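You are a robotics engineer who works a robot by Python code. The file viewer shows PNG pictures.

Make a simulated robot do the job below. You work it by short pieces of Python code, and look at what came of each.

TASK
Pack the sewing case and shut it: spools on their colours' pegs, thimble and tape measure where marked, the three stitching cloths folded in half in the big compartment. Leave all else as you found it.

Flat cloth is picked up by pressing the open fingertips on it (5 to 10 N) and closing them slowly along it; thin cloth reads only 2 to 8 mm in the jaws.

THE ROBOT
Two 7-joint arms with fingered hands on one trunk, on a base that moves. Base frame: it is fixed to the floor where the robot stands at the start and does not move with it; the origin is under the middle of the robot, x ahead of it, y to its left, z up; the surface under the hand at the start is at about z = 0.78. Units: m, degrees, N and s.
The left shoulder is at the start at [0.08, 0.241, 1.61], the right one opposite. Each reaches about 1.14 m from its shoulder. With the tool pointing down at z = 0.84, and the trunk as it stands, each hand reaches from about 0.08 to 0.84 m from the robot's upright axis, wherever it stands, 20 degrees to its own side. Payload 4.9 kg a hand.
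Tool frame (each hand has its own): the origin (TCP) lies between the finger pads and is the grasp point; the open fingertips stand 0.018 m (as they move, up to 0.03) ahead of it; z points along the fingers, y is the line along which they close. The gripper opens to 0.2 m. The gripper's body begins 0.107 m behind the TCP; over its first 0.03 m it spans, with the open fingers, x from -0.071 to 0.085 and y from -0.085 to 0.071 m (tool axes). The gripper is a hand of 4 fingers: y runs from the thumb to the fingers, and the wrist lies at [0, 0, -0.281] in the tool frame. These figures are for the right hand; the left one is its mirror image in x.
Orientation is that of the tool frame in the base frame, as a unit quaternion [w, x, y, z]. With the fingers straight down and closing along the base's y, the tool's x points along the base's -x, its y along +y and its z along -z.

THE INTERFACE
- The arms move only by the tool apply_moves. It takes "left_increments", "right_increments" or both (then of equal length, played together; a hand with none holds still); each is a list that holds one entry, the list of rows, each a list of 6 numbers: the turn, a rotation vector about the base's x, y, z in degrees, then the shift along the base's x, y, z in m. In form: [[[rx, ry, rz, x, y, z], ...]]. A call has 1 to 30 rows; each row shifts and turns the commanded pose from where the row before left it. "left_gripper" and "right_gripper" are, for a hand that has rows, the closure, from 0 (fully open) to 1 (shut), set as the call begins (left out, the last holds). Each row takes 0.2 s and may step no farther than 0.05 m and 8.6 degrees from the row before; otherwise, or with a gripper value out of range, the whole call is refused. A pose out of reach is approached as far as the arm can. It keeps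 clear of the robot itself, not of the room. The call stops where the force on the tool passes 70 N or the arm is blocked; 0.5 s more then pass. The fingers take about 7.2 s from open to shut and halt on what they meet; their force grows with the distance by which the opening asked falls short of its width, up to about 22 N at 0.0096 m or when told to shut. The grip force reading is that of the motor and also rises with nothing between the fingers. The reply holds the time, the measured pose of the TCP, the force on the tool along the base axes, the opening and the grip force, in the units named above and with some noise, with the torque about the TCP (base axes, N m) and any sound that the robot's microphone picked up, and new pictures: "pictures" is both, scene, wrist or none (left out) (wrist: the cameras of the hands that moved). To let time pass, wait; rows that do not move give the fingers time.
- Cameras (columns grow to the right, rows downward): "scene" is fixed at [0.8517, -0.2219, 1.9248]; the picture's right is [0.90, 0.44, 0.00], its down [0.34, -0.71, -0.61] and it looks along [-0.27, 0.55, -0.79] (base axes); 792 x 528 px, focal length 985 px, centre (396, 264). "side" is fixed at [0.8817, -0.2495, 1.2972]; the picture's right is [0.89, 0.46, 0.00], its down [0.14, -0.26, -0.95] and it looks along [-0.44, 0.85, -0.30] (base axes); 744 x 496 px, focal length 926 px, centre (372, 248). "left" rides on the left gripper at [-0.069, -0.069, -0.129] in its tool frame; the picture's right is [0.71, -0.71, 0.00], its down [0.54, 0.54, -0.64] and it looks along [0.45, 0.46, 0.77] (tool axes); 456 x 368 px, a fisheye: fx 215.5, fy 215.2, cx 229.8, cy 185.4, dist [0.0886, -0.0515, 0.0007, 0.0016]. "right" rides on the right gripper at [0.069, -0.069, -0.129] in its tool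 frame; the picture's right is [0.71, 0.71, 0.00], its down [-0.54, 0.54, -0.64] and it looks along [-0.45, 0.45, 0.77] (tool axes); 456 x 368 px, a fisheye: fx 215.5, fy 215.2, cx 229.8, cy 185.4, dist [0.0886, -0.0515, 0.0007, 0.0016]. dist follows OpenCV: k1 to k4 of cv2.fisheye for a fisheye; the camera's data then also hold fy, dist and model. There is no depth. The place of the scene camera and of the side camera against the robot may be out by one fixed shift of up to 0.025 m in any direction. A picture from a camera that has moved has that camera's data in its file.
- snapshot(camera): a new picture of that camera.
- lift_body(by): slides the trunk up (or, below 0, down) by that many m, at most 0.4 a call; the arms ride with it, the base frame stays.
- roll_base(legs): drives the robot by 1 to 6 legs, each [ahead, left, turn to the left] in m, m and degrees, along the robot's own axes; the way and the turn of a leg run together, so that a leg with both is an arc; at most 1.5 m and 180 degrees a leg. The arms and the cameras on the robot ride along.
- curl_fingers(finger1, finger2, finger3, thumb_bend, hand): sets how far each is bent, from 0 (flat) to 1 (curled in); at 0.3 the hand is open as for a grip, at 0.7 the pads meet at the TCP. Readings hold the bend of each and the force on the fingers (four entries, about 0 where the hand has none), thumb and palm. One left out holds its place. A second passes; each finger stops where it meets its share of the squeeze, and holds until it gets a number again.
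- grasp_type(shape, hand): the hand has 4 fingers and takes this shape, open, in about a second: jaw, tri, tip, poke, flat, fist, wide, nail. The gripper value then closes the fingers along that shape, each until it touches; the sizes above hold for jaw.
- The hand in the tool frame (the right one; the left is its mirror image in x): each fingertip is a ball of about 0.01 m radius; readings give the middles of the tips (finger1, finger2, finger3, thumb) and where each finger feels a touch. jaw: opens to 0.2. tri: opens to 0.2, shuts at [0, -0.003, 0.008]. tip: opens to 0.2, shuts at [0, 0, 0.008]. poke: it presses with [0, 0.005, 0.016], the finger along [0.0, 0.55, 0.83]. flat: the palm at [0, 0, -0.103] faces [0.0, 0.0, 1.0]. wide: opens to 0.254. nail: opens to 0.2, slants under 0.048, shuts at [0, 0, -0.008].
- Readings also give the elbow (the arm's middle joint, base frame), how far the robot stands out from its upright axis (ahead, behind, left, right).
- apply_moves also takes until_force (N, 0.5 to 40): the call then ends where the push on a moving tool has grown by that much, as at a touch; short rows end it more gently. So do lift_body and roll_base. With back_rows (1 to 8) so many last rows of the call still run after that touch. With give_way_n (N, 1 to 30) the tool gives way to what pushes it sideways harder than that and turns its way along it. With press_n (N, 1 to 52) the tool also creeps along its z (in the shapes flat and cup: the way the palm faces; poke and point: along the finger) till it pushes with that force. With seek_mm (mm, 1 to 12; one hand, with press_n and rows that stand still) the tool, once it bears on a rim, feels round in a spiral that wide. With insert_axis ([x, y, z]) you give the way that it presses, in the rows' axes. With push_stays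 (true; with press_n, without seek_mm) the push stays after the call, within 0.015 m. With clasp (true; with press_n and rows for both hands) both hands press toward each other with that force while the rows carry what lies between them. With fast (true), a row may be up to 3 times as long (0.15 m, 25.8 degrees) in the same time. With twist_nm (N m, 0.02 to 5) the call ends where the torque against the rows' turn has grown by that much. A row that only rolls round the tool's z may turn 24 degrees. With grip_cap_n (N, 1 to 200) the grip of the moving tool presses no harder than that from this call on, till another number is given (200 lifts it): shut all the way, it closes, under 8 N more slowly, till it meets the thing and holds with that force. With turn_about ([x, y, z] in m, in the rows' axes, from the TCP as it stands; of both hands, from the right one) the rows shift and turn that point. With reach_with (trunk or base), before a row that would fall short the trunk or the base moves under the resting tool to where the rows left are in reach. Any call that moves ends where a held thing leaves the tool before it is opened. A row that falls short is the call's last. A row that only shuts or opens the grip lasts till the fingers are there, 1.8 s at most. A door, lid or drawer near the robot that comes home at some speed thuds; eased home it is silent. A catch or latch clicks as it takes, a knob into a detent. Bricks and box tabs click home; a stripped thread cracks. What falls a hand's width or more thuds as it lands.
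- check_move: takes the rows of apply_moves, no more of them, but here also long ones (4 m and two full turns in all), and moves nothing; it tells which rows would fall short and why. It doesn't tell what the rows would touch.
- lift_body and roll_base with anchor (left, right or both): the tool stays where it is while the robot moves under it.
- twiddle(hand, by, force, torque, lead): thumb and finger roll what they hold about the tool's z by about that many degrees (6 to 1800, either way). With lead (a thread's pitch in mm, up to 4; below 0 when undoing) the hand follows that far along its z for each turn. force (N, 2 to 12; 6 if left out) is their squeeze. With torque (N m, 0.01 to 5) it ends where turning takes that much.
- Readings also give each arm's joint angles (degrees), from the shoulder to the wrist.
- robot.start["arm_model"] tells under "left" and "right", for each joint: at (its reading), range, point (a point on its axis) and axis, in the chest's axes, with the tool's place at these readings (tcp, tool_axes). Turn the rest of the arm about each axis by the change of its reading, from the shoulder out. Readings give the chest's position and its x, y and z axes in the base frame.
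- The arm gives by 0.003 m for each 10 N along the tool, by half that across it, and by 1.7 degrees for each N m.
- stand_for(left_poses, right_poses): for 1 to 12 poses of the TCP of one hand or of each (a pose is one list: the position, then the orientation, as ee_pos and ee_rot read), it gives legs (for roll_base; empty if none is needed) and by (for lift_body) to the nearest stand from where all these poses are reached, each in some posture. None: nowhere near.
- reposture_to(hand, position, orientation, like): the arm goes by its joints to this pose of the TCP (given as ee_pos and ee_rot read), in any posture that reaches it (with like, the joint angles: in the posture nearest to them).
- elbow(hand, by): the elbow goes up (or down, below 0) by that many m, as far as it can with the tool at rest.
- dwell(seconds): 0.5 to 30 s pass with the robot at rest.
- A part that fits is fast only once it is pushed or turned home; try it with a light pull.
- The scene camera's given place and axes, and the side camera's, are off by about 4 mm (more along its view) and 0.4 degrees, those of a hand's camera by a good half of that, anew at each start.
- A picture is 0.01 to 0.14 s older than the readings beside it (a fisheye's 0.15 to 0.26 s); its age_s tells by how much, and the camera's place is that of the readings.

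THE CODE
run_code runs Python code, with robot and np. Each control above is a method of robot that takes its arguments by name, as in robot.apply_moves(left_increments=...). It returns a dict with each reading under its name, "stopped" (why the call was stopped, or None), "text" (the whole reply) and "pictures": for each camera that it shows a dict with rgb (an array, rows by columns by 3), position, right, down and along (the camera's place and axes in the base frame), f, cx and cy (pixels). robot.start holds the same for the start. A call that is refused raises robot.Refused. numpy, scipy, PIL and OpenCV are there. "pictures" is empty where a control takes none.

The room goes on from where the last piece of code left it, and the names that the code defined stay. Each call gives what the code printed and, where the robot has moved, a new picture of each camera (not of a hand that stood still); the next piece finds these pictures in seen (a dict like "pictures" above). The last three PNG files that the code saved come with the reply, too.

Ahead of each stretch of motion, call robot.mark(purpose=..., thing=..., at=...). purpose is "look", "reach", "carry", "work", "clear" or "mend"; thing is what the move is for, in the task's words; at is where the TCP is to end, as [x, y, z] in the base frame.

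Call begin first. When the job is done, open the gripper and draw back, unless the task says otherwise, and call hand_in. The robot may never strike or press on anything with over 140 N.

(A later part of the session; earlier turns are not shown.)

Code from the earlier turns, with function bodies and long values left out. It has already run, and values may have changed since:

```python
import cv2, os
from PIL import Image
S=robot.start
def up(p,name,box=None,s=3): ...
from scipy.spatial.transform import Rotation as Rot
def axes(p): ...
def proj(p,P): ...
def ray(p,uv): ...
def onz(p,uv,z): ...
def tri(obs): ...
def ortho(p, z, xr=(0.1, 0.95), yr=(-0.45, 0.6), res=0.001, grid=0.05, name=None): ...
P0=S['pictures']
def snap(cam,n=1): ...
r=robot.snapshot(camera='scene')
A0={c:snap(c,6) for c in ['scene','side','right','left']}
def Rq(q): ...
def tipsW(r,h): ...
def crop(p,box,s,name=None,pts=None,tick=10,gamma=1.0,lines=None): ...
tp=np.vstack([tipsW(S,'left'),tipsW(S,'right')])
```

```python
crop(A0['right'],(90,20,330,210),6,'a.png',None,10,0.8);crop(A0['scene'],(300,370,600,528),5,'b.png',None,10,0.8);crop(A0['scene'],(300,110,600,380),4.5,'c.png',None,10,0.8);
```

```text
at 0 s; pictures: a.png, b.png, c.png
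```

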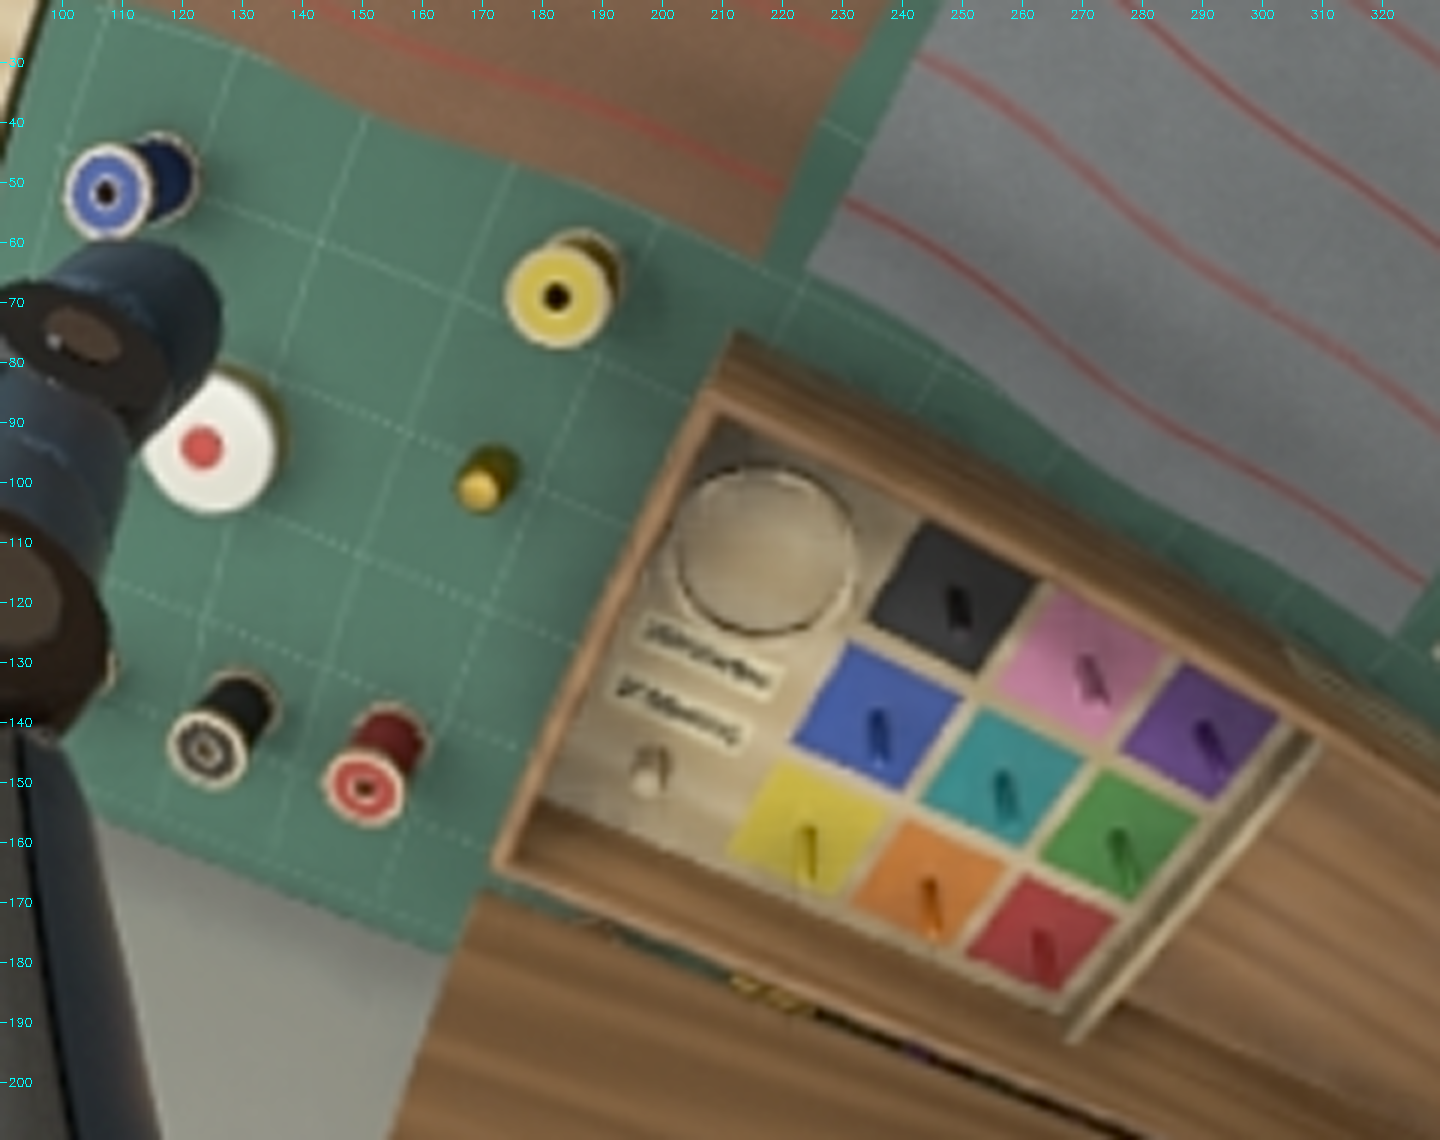

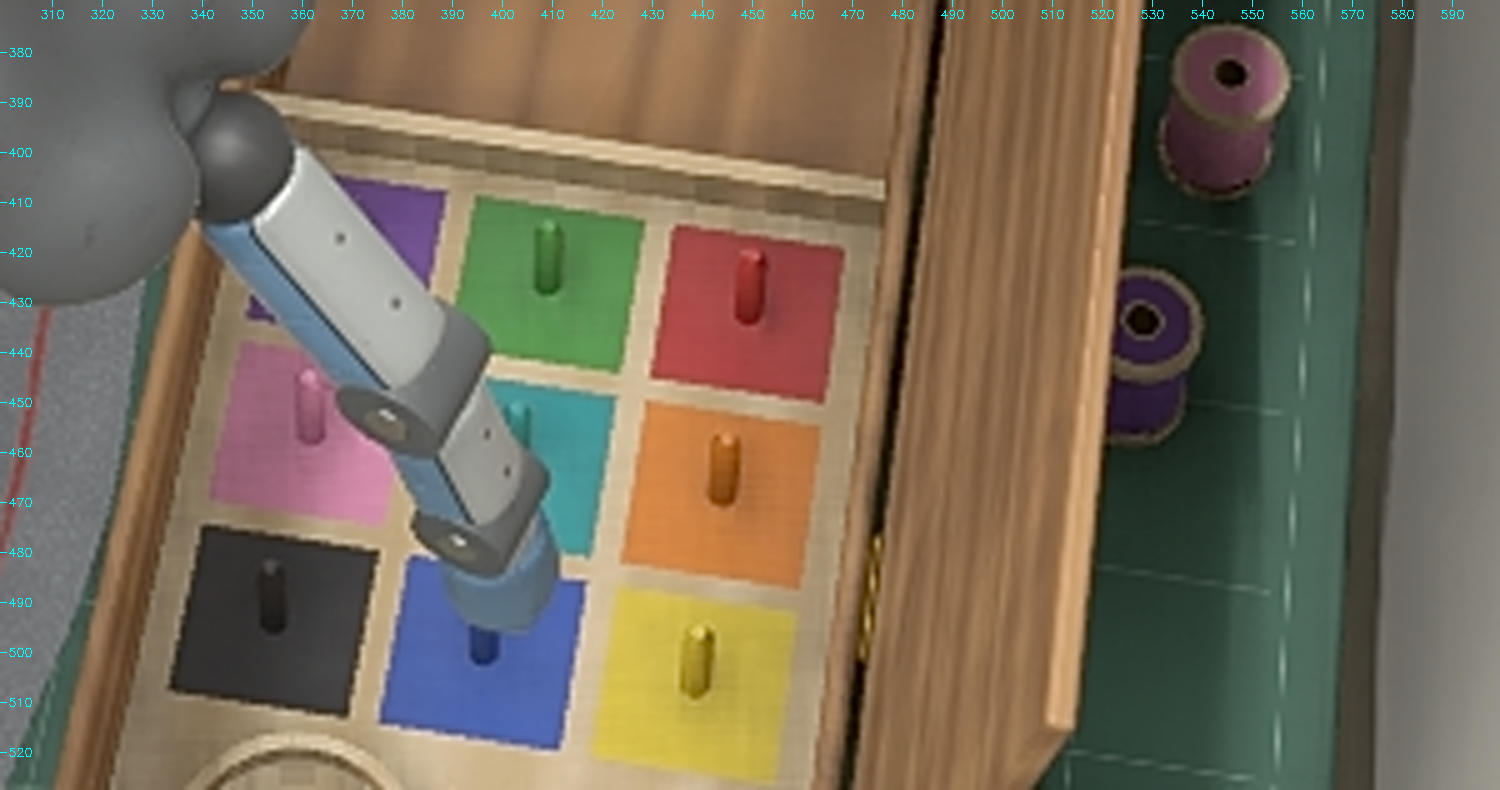

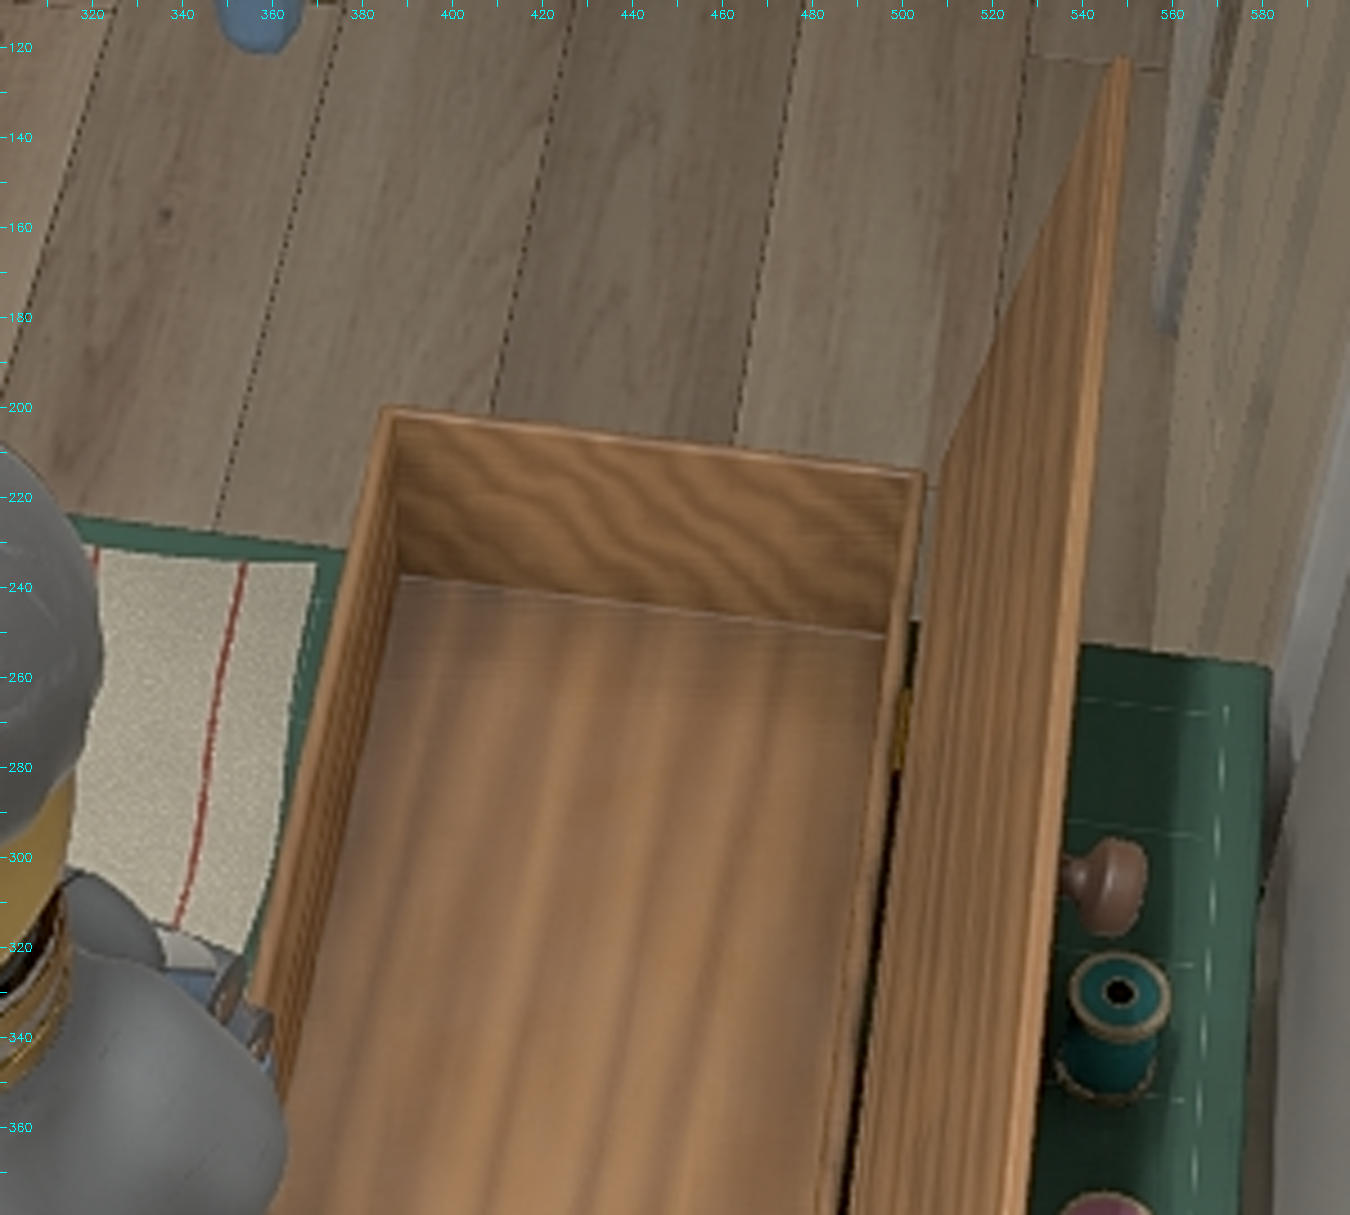

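```python
crop(A0['side'],(290,180,680,496),3.5,'a.png',None,10,0.8);crop(A0['left'],(0,0,360,150),4.3,'b.png',None,10,0.9);crop(A0['right'],(200,0,456,200),5.5,'c.png',None,10,0.7);
```

```text
at 0 s; pictures: a.png, b.png, c.png
```

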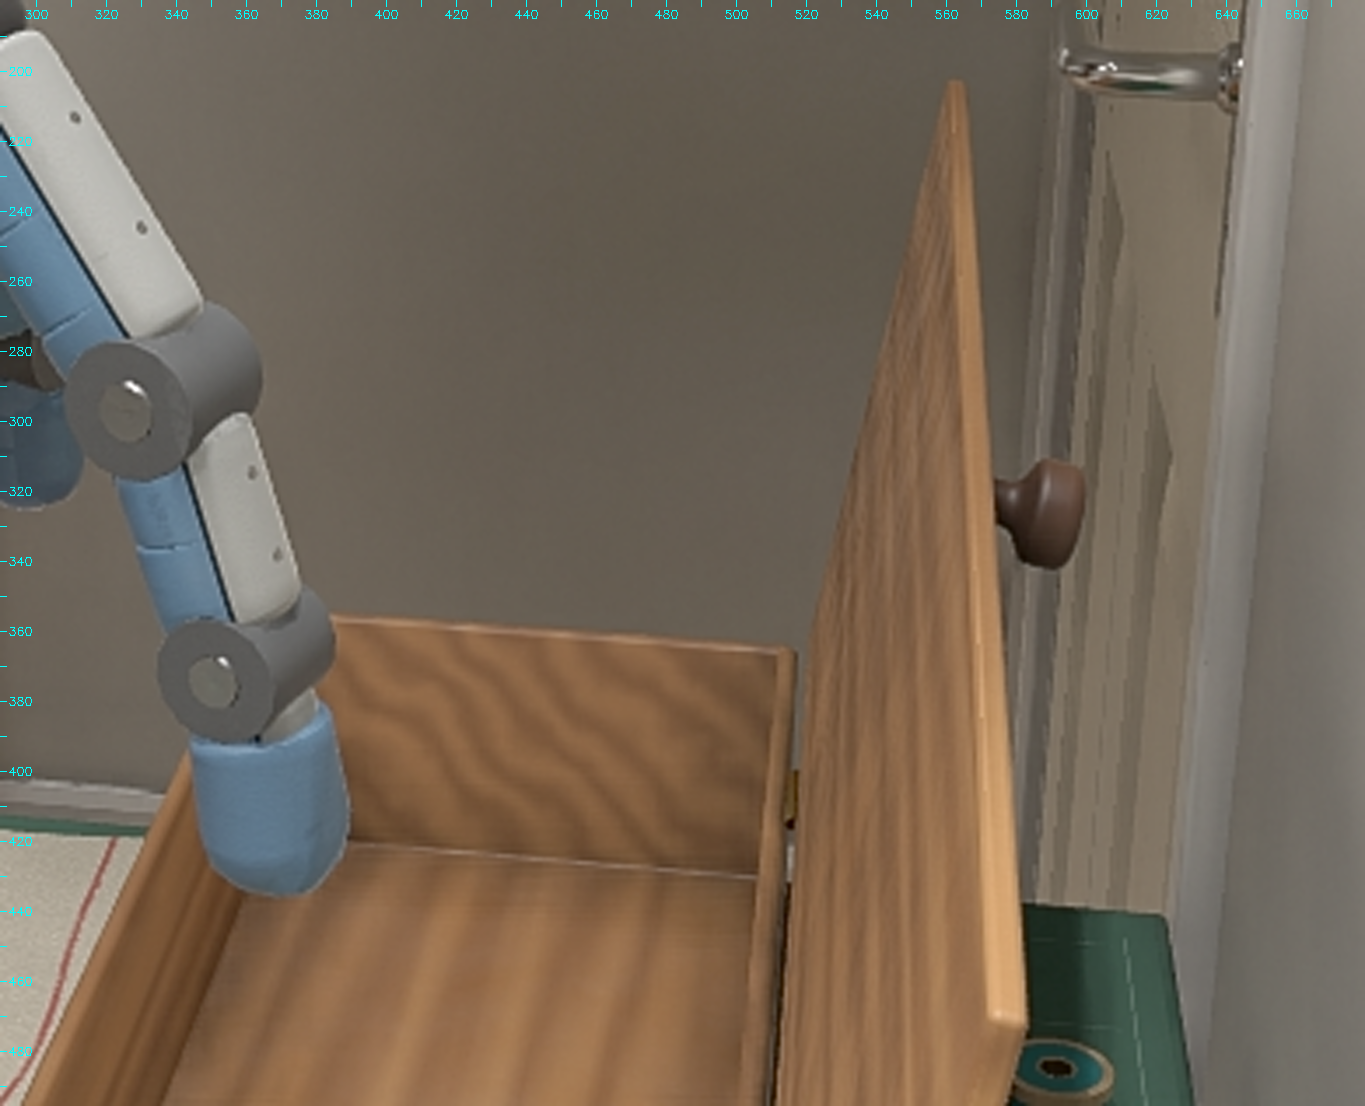

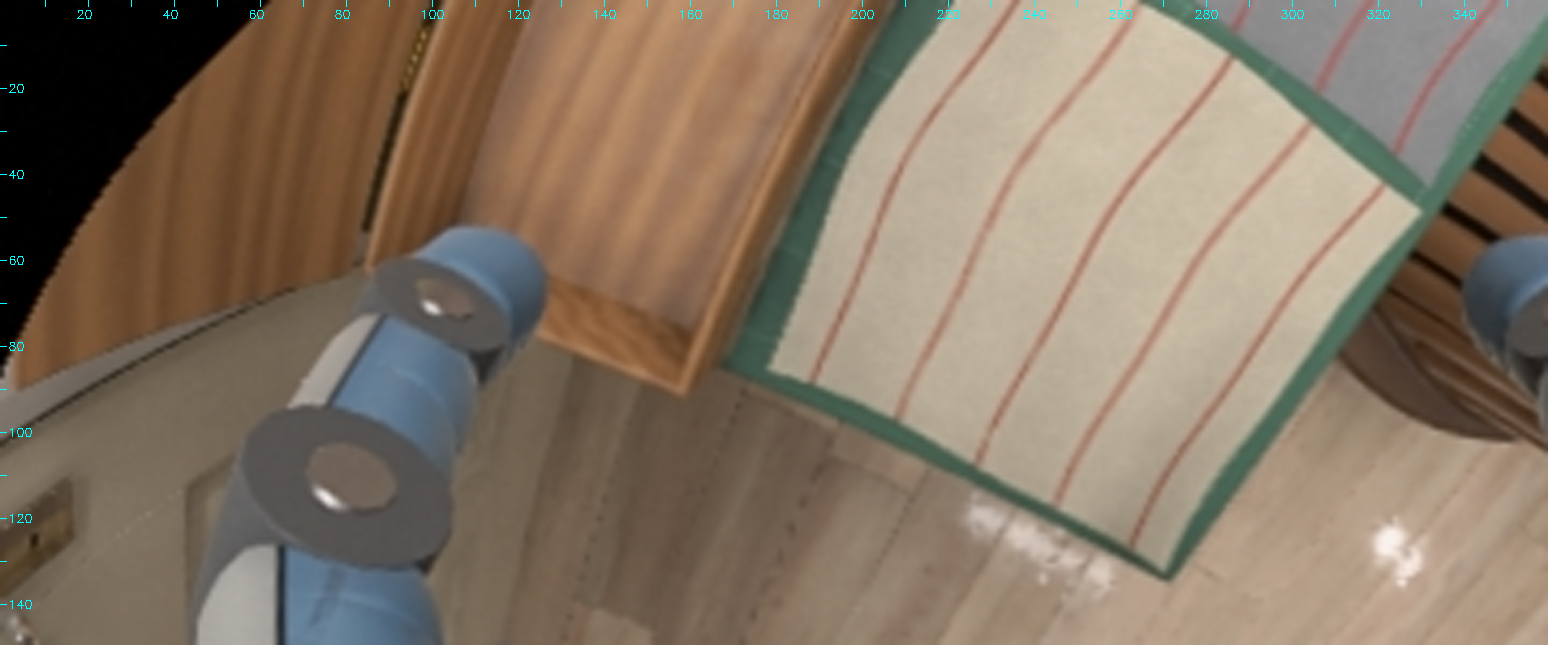

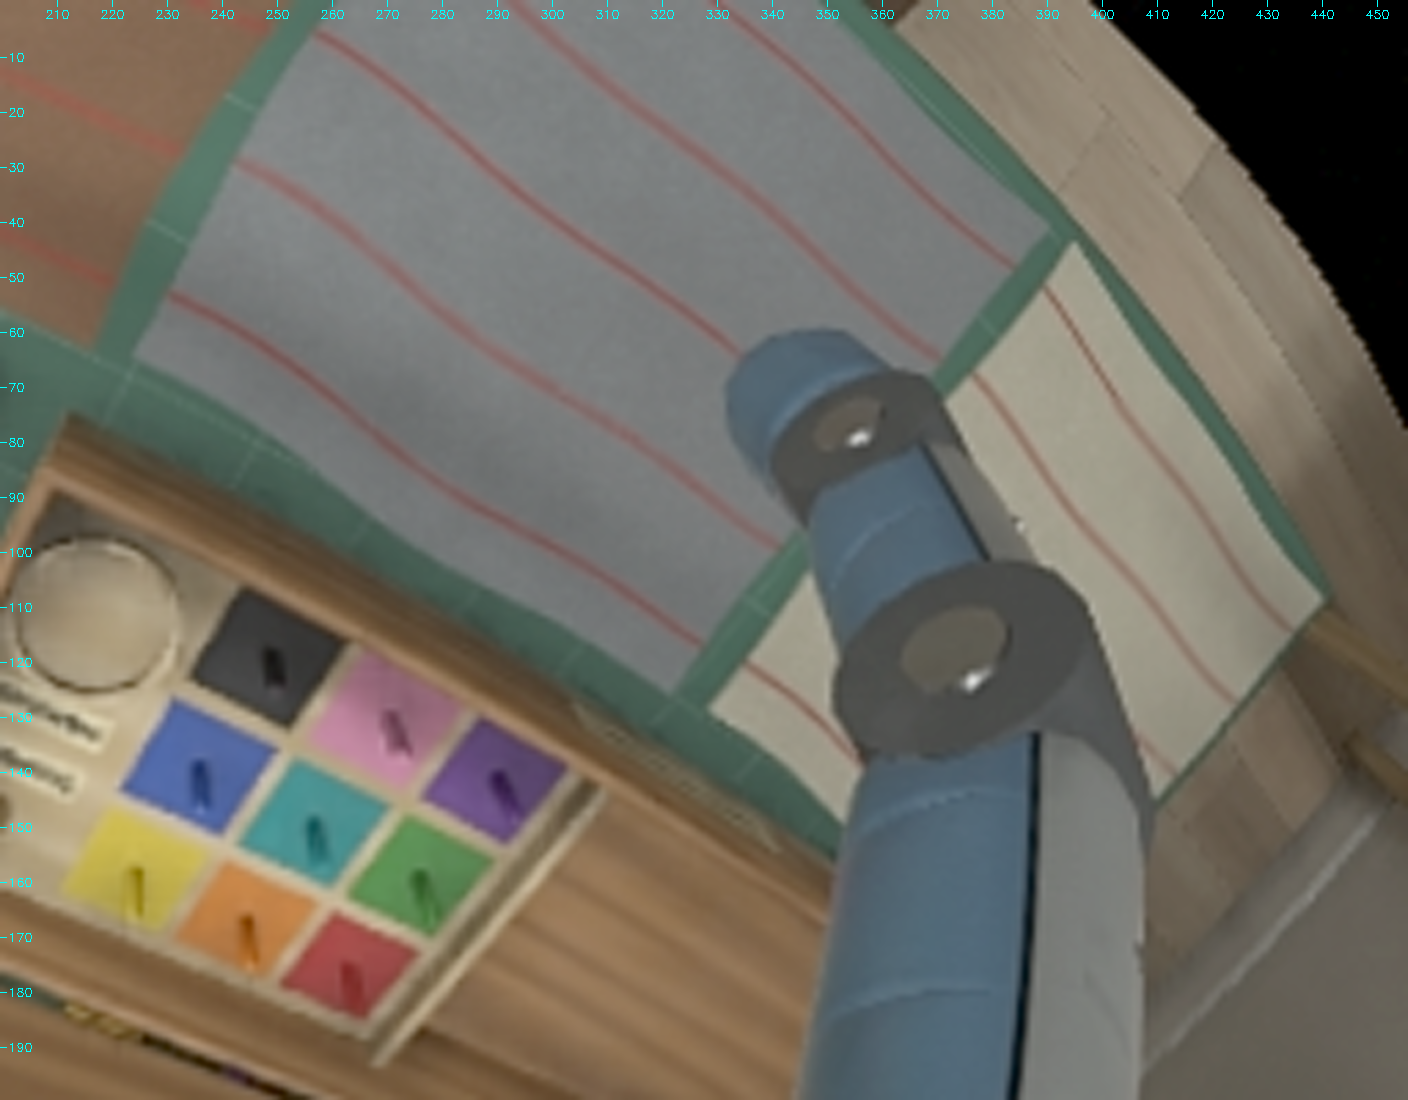

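```python
from scipy.optimize import least_squares
np.set_printoptions(precision=4,suppress=True,linewidth=160)
def cv(box,s): return lambda X,Y:(box[0]+(X+.5)/s-.5,box[1]+(Y+.5)/s-.5)
r1=cv((90,20),6); s1=cv((300,370),5); s2=cv((300,110),4.5); d1=cv((290,180),3.5); l1=cv((0,0),4.3); r2=cv((200,0),5.5); f2=cv((0,0),2)
F={
'k00':[('right',r1(928,516)),('scene',s1(168,690))],'k10':[('right',r1(866,624)),('scene',s1(348,718))],'k11':[('right',r1(975,677)),('scene',s1(380,550))],
'b00':[('right',r1(853,638)),('scene',s1(379,722))],'b10':[('right',r1(789,741)),('scene',s1(560,750))],'b11':[('right',r1(899,792)),('scene',s1(587,580))],'b01':[('right',r1(963,698)),('scene',s1(408,554))],
'r00':[('right',r1(1030,872)),('scene',s1(650,376))],'r10':[('right',r1(963,953)),('scene',s1(824,403))],'r11':[('right',r1(1055,996)),('scene',s1(846,249))],'r01':[('right',r1(1121,916)),('scene',s1(674,225))],
'g10':[('right',r1(1037,854)),('scene',s1(619,373))],'g11':[('right',r1(1135,902)),('scene',s1(645,220))],'g01':[('right',r1(1201,816)),('scene',s1(474,195))],
'p11':[('right',r1(1214,802)),('scene',s1(447,191))],'p00':[('right',r1(1185,660)),('scene',s1(246,317))],
'cream11':[('scene',s2(316,563)),('left',l1(765,371))],
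'cream00':[('left',l1(1421,211)),('right',r2(1074,241)),('scene',f2(317,700))],
'gray01':[('left',l1(1428,188)),('right',r2(1054,225)),('scene',f2(316,714))],
'tab01':[('left',l1(1170,582)),('right',r2(1336,599)),('side',f2(275,800))],
'case01':[('scene',s2(383,405)),('left',l1(685,396))],
'case11':[('scene',s2(925,469)),('side',d1(797,649)),('left',l1(366,270))],
'floor01':[('scene',s2(399,575)),('left',l1(693,333))],
'lidfar':[('scene',s2(1122,57)),('side',d1(956,81)),('left',l1(15,388))],
'lidnear':[('scene',s1(1060,724)),('side',d1(1007,1020))],
'tab11':[('scene',s2(1272,665)),('side',d1(1166,914))],
'teal':[('scene',s2(1120,992)),('side',d1(1055,1068))],
'knob':[('scene',s2(1130,885)),('side',d1(1068,514))],
}
tl=tipsW(S,'left');tr=tipsW(S,'right')
K=[('side',f2(96,934),tr[3]),('side',f2(738,832),tr[2]),('side',f2(595,622),tr[1]),('side',f2(654,260),tl[0] if tl[0][0]>tl[2][0] else tl[2]),
('scene',f2(446,290),tl[3]),('scene',f2(715,226),tl[0] if tl[0][0]>tl[2][0] else tl[2]),('scene',f2(388,112),tl[2] if tl[0][0]>tl[2][0] else tl[0]),('scene',f2(800,972),tr[2]),('scene',f2(402,790),tr[0])]
cams=['scene','side','right','left']
def adj(p,dp,dr):
    q=dict(p); q['position']=p['position']+dp; R=Rot.from_rotvec(dr).apply(axes(p)); q['right'],q['down'],q['along']=R; return q
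names=list(F)
def unpack(x):
    C={}
    for i,c in enumerate(cams):
        dp=x[3+6*i:6+6*i]+(x[:3] if i<2 else 0); C[c]=adj(A0[c],dp,x[6+6*i:9+6*i])
    return C,x[27:].reshape(-1,3)
def res(x):
    C,X=unpack(x); o=list(x[:3]/0.02)
    for i,c in enumerate(cams):
        o+=list(x[3+6*i:6+6*i]/(0.003 if i<2 else 0.0015))+list(x[6+6*i:9+6*i]/np.radians(0.3 if i<2 else 0.17))
    for n,P in zip(names,X):
        for c,uv in F[n]: o+=list((proj(C[c],P)-uv)/0.5)
    for c,uv,P in K: o+=list((proj(C[c],P)-uv)/1.5)
    return np.array(o)
x0=np.concatenate([np.zeros(27)]+[tri([(A0[c],uv) for c,uv in F[n]])[0] for n in names])
sol=least_squares(res,x0,loss='soft_l1',x_scale=0.01)
C0,X=unpack(sol.x); print(sol.x[:3],sol.x[3:27].reshape(4,6),sol.cost)
TH=np.radians(16)
def toT(P):
    P=np.asarray(P,float);c,s=np.cos(TH),np.sin(TH); return np.stack([P[...,0]*c+P[...,1]*s,-P[...,0]*s+P[...,1]*c,P[...,2]],-1)
def toW(P):
    P=np.asarray(P,float);c,s=np.cos(TH),np.sin(TH); return np.stack([P[...,0]*c-P[...,1]*s,P[...,0]*s+P[...,1]*c,P[...,2]],-1)
for n,P in zip(names,X): print(n,P,toT(P),[np.round(proj(C0[c],P)-uv,1) for c,uv in F[n]])
for c,uv,P in K: print(c,proj(C0[c],P)-uv)
```

```text
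[ 0.0027 -0.0123 -0.0002] [[ 0.0014 -0.0017  0.0013 -0.0056  0.0002  0.0052]
 [-0.0013  0.0013 -0.0013 -0.0045  0.0029 -0.0016]
 [-0.0017  0.0009  0.0003  0.0008  0.0001  0.0026]
 [ 0.0004  0.0005 -0.0004  0.0014 -0.001   0.0006]] 27.846158031717252
k00 [0.5775 0.1579 0.8277] [ 0.5987 -0.0074  0.8277] [array([-0.3, -0.8]), array([ 0.2, -0.3])]
k10 [0.6176 0.1723 0.8223] [ 0.6412 -0.0046  0.8223] [array([-0.4, -0.6]), array([ 0.2, -0.3])]
k11 [0.6055 0.2126 0.8236] [0.6406 0.0375 0.8236] [array([0.3, 0.3]), array([-0.1,  0.2])]
b00 [0.6246 0.1744 0.8219] [ 0.6484 -0.0045  0.8219] [array([-0., -0.]), array([ 0., -0.])]
b10 [0.6661 0.1863 0.823 ] [ 0.6917 -0.0045  0.823 ] [array([0.1, 0.2]), array([-0.1,  0.1])]
b11 [0.6536 0.2275 0.8233] [0.691  0.0386 0.8233] [array([0.3, 0.4]), array([-0.1,  0.2])]
b01 [0.6126 0.2137 0.8264] [0.6478 0.0366 0.8264] [array([0.1, 0.1]), array([-0.,  0.])]
r00 [0.6438 0.285  0.8206] [0.6974 0.0966 0.8206] [array([-0.3, -0.2]), array([ 0. , -0.2])]
r10 [0.6857 0.2964 0.8217] [0.7408 0.0959 0.8217] [array([0.1, 0.1]), array([-0. ,  0.1])]
r11 [0.6737 0.3373 0.8226] [0.7406 0.1386 0.8226] [array([0.1, 0. ]), array([-0.,  0.])]
r01 [0.6317 0.3254 0.8211] [0.6969 0.1387 0.8211] [array([0., 0.]), array([-0.,  0.])]
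g10 [0.6367 0.2819 0.8209] [0.6897 0.0955 0.8209] [array([0.2, 0.1]), array([-0. ,  0.1])]
g11 [0.6242 0.3241 0.8201] [0.6894 0.1395 0.8201] [array([-0.1, -0.1]), array([ 0. , -0.1])]
g01 [0.5829 0.3101 0.8223] [0.6458 0.1374 0.8223] [array([0.3, 0.2]), array([-0. ,  0.2])]
p11 [0.5761 0.3083 0.822 ] [0.6388 0.1376 0.822 ] [array([0.1, 0.1]), array([-0. ,  0.1])]
p00 [0.5497 0.2501 0.8324] [0.5974 0.0889 0.8324] [array([-0., -0.]), array([ 0., -0.])]
cream11 [0.4129 0.5741 0.7876] [0.5551 0.4381 0.7876] [array([ 0.3, -0.1]), array([ 0.6, -0. ])]
cream00 [0.2443 0.2681 0.7868] [0.3087 0.1904 0.7868] [array([-0.3, -0.2]), array([ 0.1, -0.1]), array([-0.1, -0.1])]
gray01 [0.2512 0.2576 0.7884] [0.3125 0.1783 0.7884] [array([0.1, 0.1]), array([0.1, 0.2]), array([-0. ,  0.1])]
tab01 [0.1656 0.5071 0.7868] [0.2989 0.4418 0.7868] [array([-0.2,  0. ]), array([-0.5, -0.3]), array([-0.1, -0.2])]
case01 [0.4348 0.5805 0.8709] [0.578  0.4381 0.8709] [array([-0.2,  0.1]), array([-0.3,  0.1])]
case11 [0.5992 0.6295 0.8716] [0.7495 0.4399 0.8716] [array([0.2, 0.6]), array([-0.4, -0. ]), array([-0.9,  0.4])]
floor01 [0.4456 0.5706 0.8032] [0.5856 0.4257 0.8032] [array([ 0.4, -0.2]), array([ 5.5, -0.1])]
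lidfar [0.6355 0.6428 1.0547] [0.788  0.4427 1.0547] [array([ 0. , -0.2]), array([-0.,  0.]), array([ 0.1, -0.2])]
lidnear [0.7874 0.1442 1.0524] [ 0.7967 -0.0784  1.0524] [array([0.2, 0. ]), array([-0.1, -0. ])]
tab11 [0.7101 0.6734 0.7853] [0.8682 0.4516 0.7853] [array([-0.2, -0. ]), array([0.1, 0. ])]
teal [0.7157 0.5062 0.8242] [0.8275 0.2893 0.8242] [array([-0.3, -0. ]), array([0.2, 0. ])]
knob [0.7322 0.4019 1.0247] [0.8146 0.1846 1.0247] [array([-0.3, -0. ]), array([0.2, 0. ])]
side [ 0.3375 -0.9513]
side [-0.9912  0.0411]
side [1.1791 1.6747]
side [-0.4985  2.0119]
scene [-0.9114 -0.7315]
scene [-0.8435 -1.1562]
scene [-0.3804 -2.3982]
scene [ 0.4657 -0.0605]
scene [1.4812 0.9619]
at 0 s; pictures: none, as the robot has not moved
```

```python
def onplane(p,uv,n,d):
    r=ray(p,uv); n=np.array(n,float); t=(d-n@p['position'])/(n@r); return p['position']+t*r
tcp=np.array(S['right_ee_pos'])
for nm,uv in [('mcp',f2(548,375)),('pip',f2(673,584)),('dip',f2(720,741)),('tip',f2(738,832))]:
    print(nm,onplane(C0['side'],uv,[0,1,0],tcp[1])-tcp)
for nm,uv in [('mcp',f2(216,405)),('pip',f2(128,645)),('dip',f2(100,822)),('tip',f2(96,934))]:
    print('thumb',nm,onplane(C0['side'],uv,[1,0,0],tcp[0])-tcp)
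print('wall foot',[toT(onz(C0['scene'],uv,0.0)) for uv in [s1(1410,100),s1(1375,700),s2(1262,900)]])
print('table back',[toT(onz(C0['scene'],uv,0.786)) for uv in [s1(1375,100),s1(1336,700)]])
print('door casing foot',toT(onz(C0['scene'],s2(1275,850),0.0)))
print('behind', [toT(onz(C0['scene'],uv,0.824)) for uv in [s2(1120,992),s1(1231,73),s1(1142,320)]])
for nm,uv,z in [('blue',r1(106,192),.824),('yellow',r1(557,297),.824),('black',r1(205,750),.824),('red',r1(365,788),.824),('thimble',r1(481,488),.808),('tape',r1(208,441),.806),('hidden',r1(85,665),.79),('ring',r1(765,550),.828),('thpeg',r1(652,765),.822),
 ('case00',r1(708,390),.871),('case10',r1(490,868),.871),('case00b',r1(735,330),.786),('div',r1(1070,1043),.85),('div2',r1(1315,735),.85),('gray10',r1(805,268),.787),('brown11',r1(765,258),.787),('gray11',r2(672,692),.787),('cream10',r2(706,708),.787),('brown10',(103.5,17.5),.787),('mat',(82,70),.786)]:
    print(nm,toT(onz(C0['right'],uv,z)))
print('div', [toT(tri([(C0['right'],r1(1070,1043)),(C0['scene'],s1(884,190))])[0])])
def orthoT(p,z,ar=(0.25,0.92),br=(-0.5,0.5),res=0.001,grid=0.05,name=None,gamma=1,pts=None):
    xs=np.arange(ar[1],ar[0],-res); ys=np.arange(br[1],br[0],-res)
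    X,Y=np.meshgrid(xs,ys,indexing='ij')
    uv=proj(p,toW(np.stack([X,Y,np.full_like(X,z)],-1))).astype(np.float32)
    im=cv2.remap(p['rgb'],uv[...,0],uv[...,1],cv2.INTER_CUBIC)
    if gamma!=1: im=(255*(im/255.)**gamma).astype(np.uint8)
    if grid:
        ov=im.copy(); fm='%.2f' if grid>=0.01 else '%.3f'
        for x in np.arange(np.ceil(ar[0]/grid)*grid,ar[1],grid):
            r=int(round((ar[1]-x)/res)); cv2.line(ov,(0,r),(im.shape[1],r),(255,255,255),1)
        for y in np.arange(np.ceil(br[0]/grid)*grid,br[1],grid):
            c=int(round((br[1]-y)/res)); cv2.line(ov,(c,0),(c,im.shape[0]),(255,255,255),1)
        im=cv2.addWeighted(im,0.8,ov,0.2,0)
        for x in np.arange(np.ceil(ar[0]/grid)*grid,ar[1],grid):
            r=int(round((ar[1]-x)/res)); cv2.putText(im,fm%x,(2,r-2),0,0.4,(0,255,255),1)
        for y in np.arange(np.ceil(br[0]/grid)*grid,br[1],grid):
            c=int(round((br[1]-y)/res)); cv2.putText(im,fm%y,(c+2,12),0,0.4,(0,255,255),1)
    if pts is not None:
        for q in pts: cv2.drawMarker(im,(int(round((br[1]-q[1])/res)),int(round((ar[1]-q[0])/res))),(255,0,0),cv2.MARKER_CROSS,11,1)
    if name: Image.fromarray(im).save(name)
    return im
orthoT(C0['right'],0.786,res=0.0007,name='a.png',gamma=0.8);orthoT(C0['right'],0.822,(0.55,0.78),(-0.1,0.2),res=0.00025,grid=0.01,name='b.png',gamma=0.8);orthoT(C0['scene'],0.822,(0.55,0.9),(-0.1,0.45),res=0.0004,grid=0.02,name='c.png',gamma=0.8);
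```

```text
mcp [ 0.057  -0.      0.1069]
pip [ 0.0919 -0.      0.0571]
dip [ 0.1047 -0.      0.017 ]
tip [ 0.1097 -0.     -0.0074]
thumb mcp [ 0.     -0.0564  0.1058]
thumb pip [ 0.     -0.0915  0.0572]
thumb dip [ 0.     -0.1056  0.0187]
thumb tip [ 0.     -0.1106 -0.0077]
wall foot [array([0.9666, 0.7052, 0.    ]), array([0.9702, 0.4176, 0.    ]), array([0.9493, 0.9229, 0.    ])]
table back [array([0.8722, 0.227 , 0.786 ]), array([0.8741, 0.0567, 0.786 ])]
door casing foot [0.954  0.9565 0.    ]
behind [array([0.8279, 0.2895, 0.824 ]), array([0.8314, 0.2055, 0.824 ]), array([0.8156, 0.131 , 0.824 ])]
blue [ 0.6154 -0.2745  0.824 ]
yellow [ 0.5924 -0.1325  0.824 ]
black [ 0.7903 -0.1896  0.824 ]
red [ 0.7781 -0.1299  0.824 ]
thimble [ 0.6631 -0.1318  0.808 ]
tape [ 0.6872 -0.2233  0.806 ]
hidden [ 0.8012 -0.2542  0.79  ]
ring [ 0.6332 -0.0439  0.828 ]
thpeg [ 0.7227 -0.0417  0.822 ]
case00 [ 0.5856 -0.0827  0.871 ]
case10 [ 0.7536 -0.0791  0.871 ]
case00b [ 0.5861 -0.0816  0.786 ]
div [0.7395 0.1404 0.85  ]
div2 [0.5912 0.1337 0.85  ]
gray10 [ 0.5582 -0.0717  0.787 ]
brown11 [ 0.5612 -0.084   0.787 ]
gray11 [0.5592 0.1718 0.787 ]
cream10 [0.5564 0.1892 0.787 ]
brown10 [ 0.5641 -0.325   0.787 ]
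mat [ 0.6832 -0.3404  0.786 ]
div [array([0.748 , 0.1486, 0.8375])]
at 0 s; pictures: a.png, b.png, c.png
```

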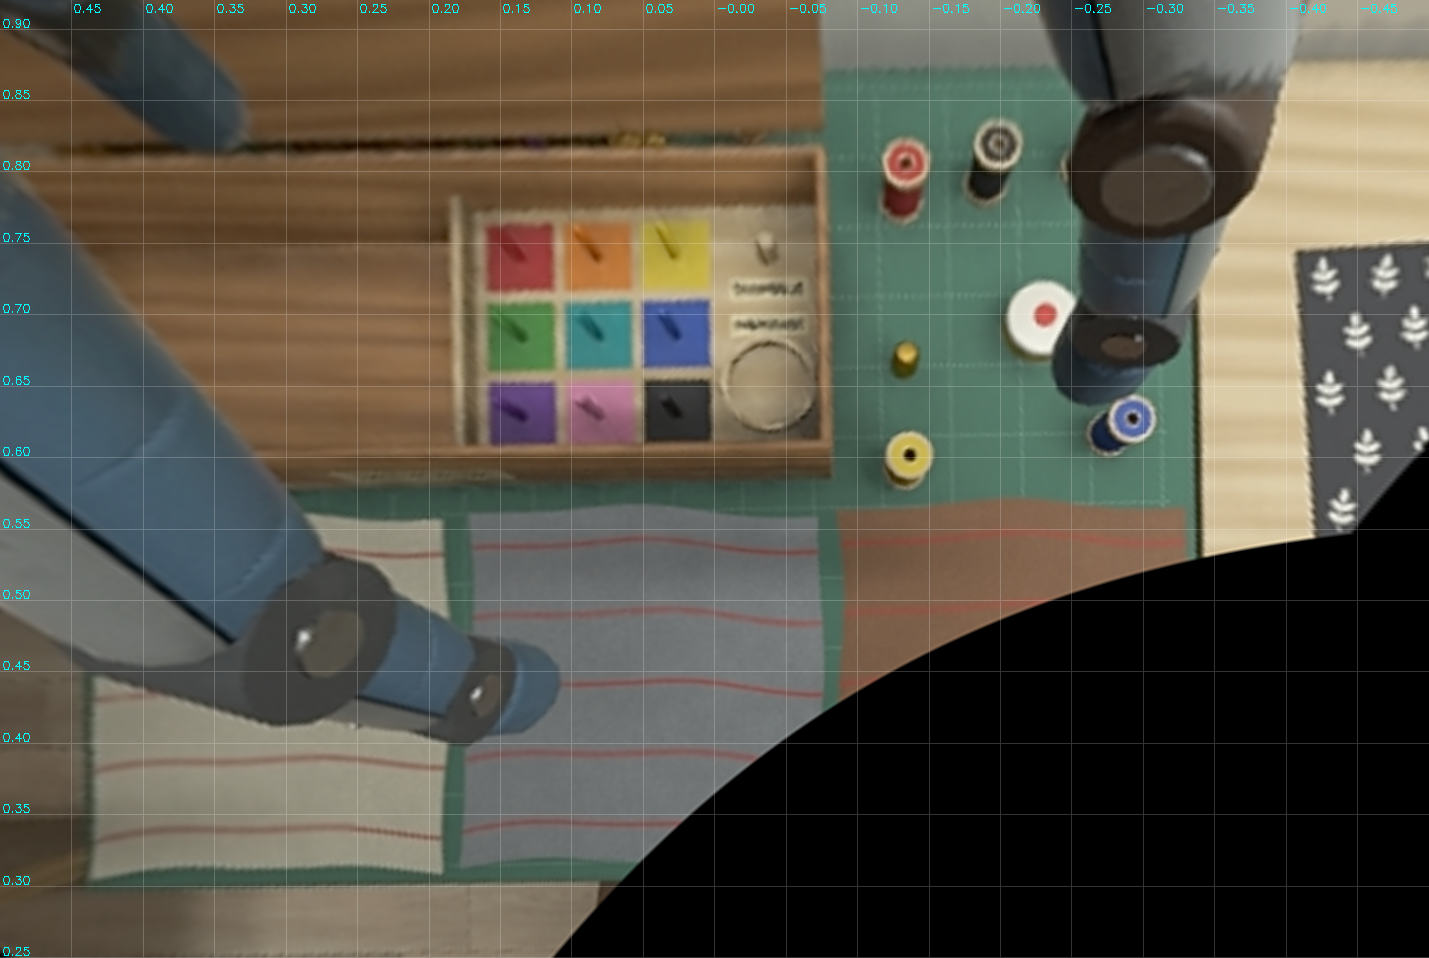

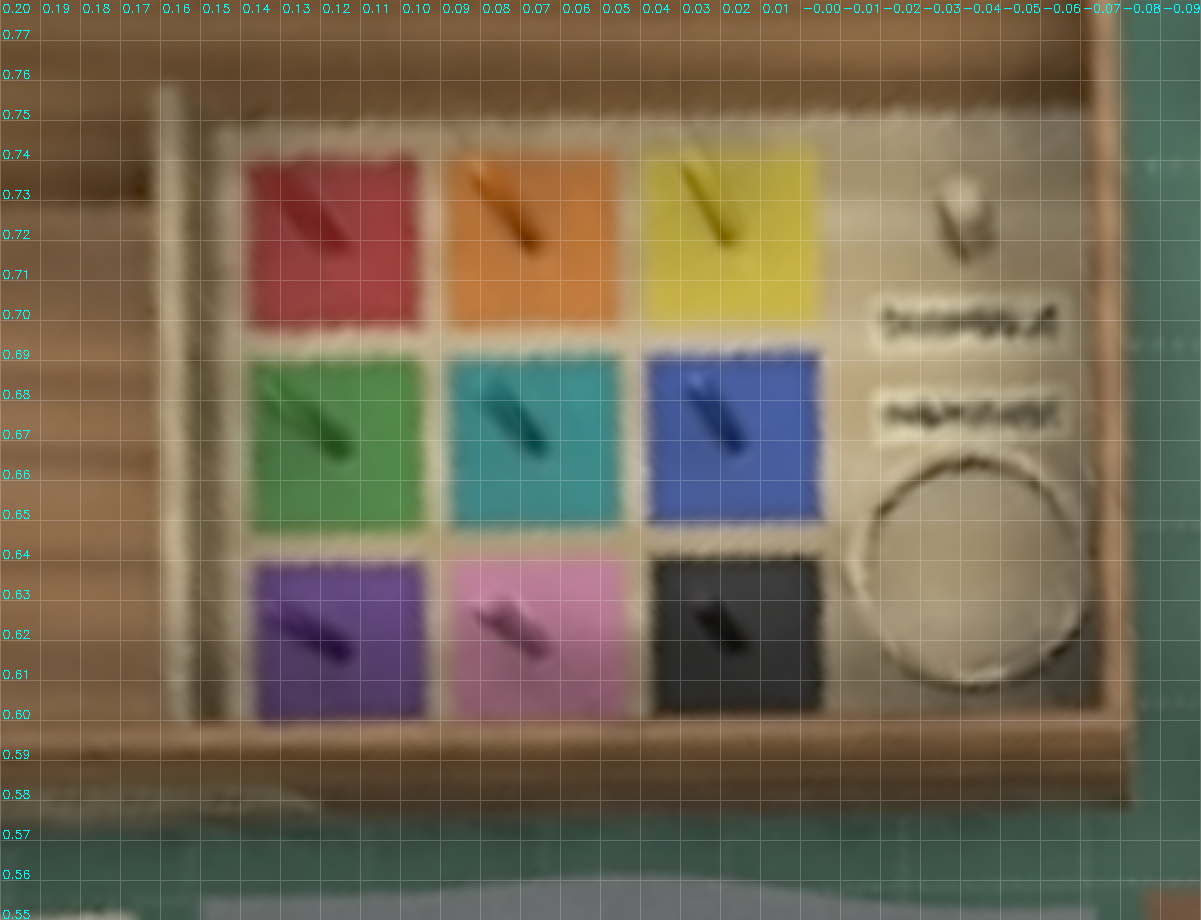

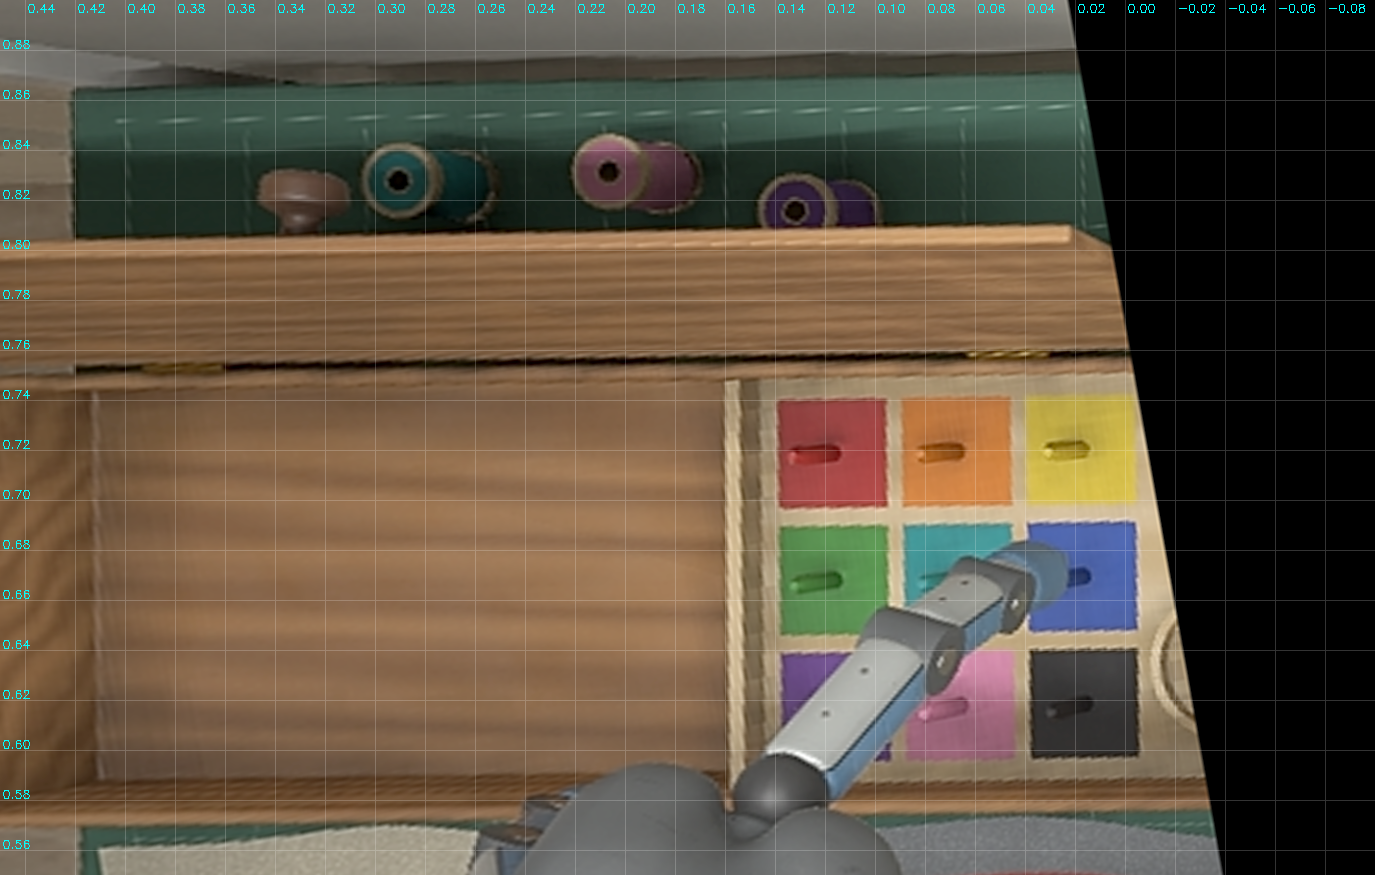

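```python
orthoT(C0['scene'],0.0,(0.2,1.3),(0.3,2.0),res=0.0013,grid=0.1,name='a.png',gamma=0.7)
orthoT(C0['left'],0.0,(-0.5,1.3),(-0.3,2.0),res=0.0018,grid=0.1,name='b.png',gamma=0.9)
crop(A0['scene'],(520,180,680,528),3.5,'c.png',None,10,0.6);
print(toT(C0['scene']['position']),toT(C0['side']['position']))
```

```text
[ 0.7577 -0.4627  1.9259] [ 0.7771 -0.4938  1.2956]
at 0 s; pictures: a.png, b.png, c.png
```

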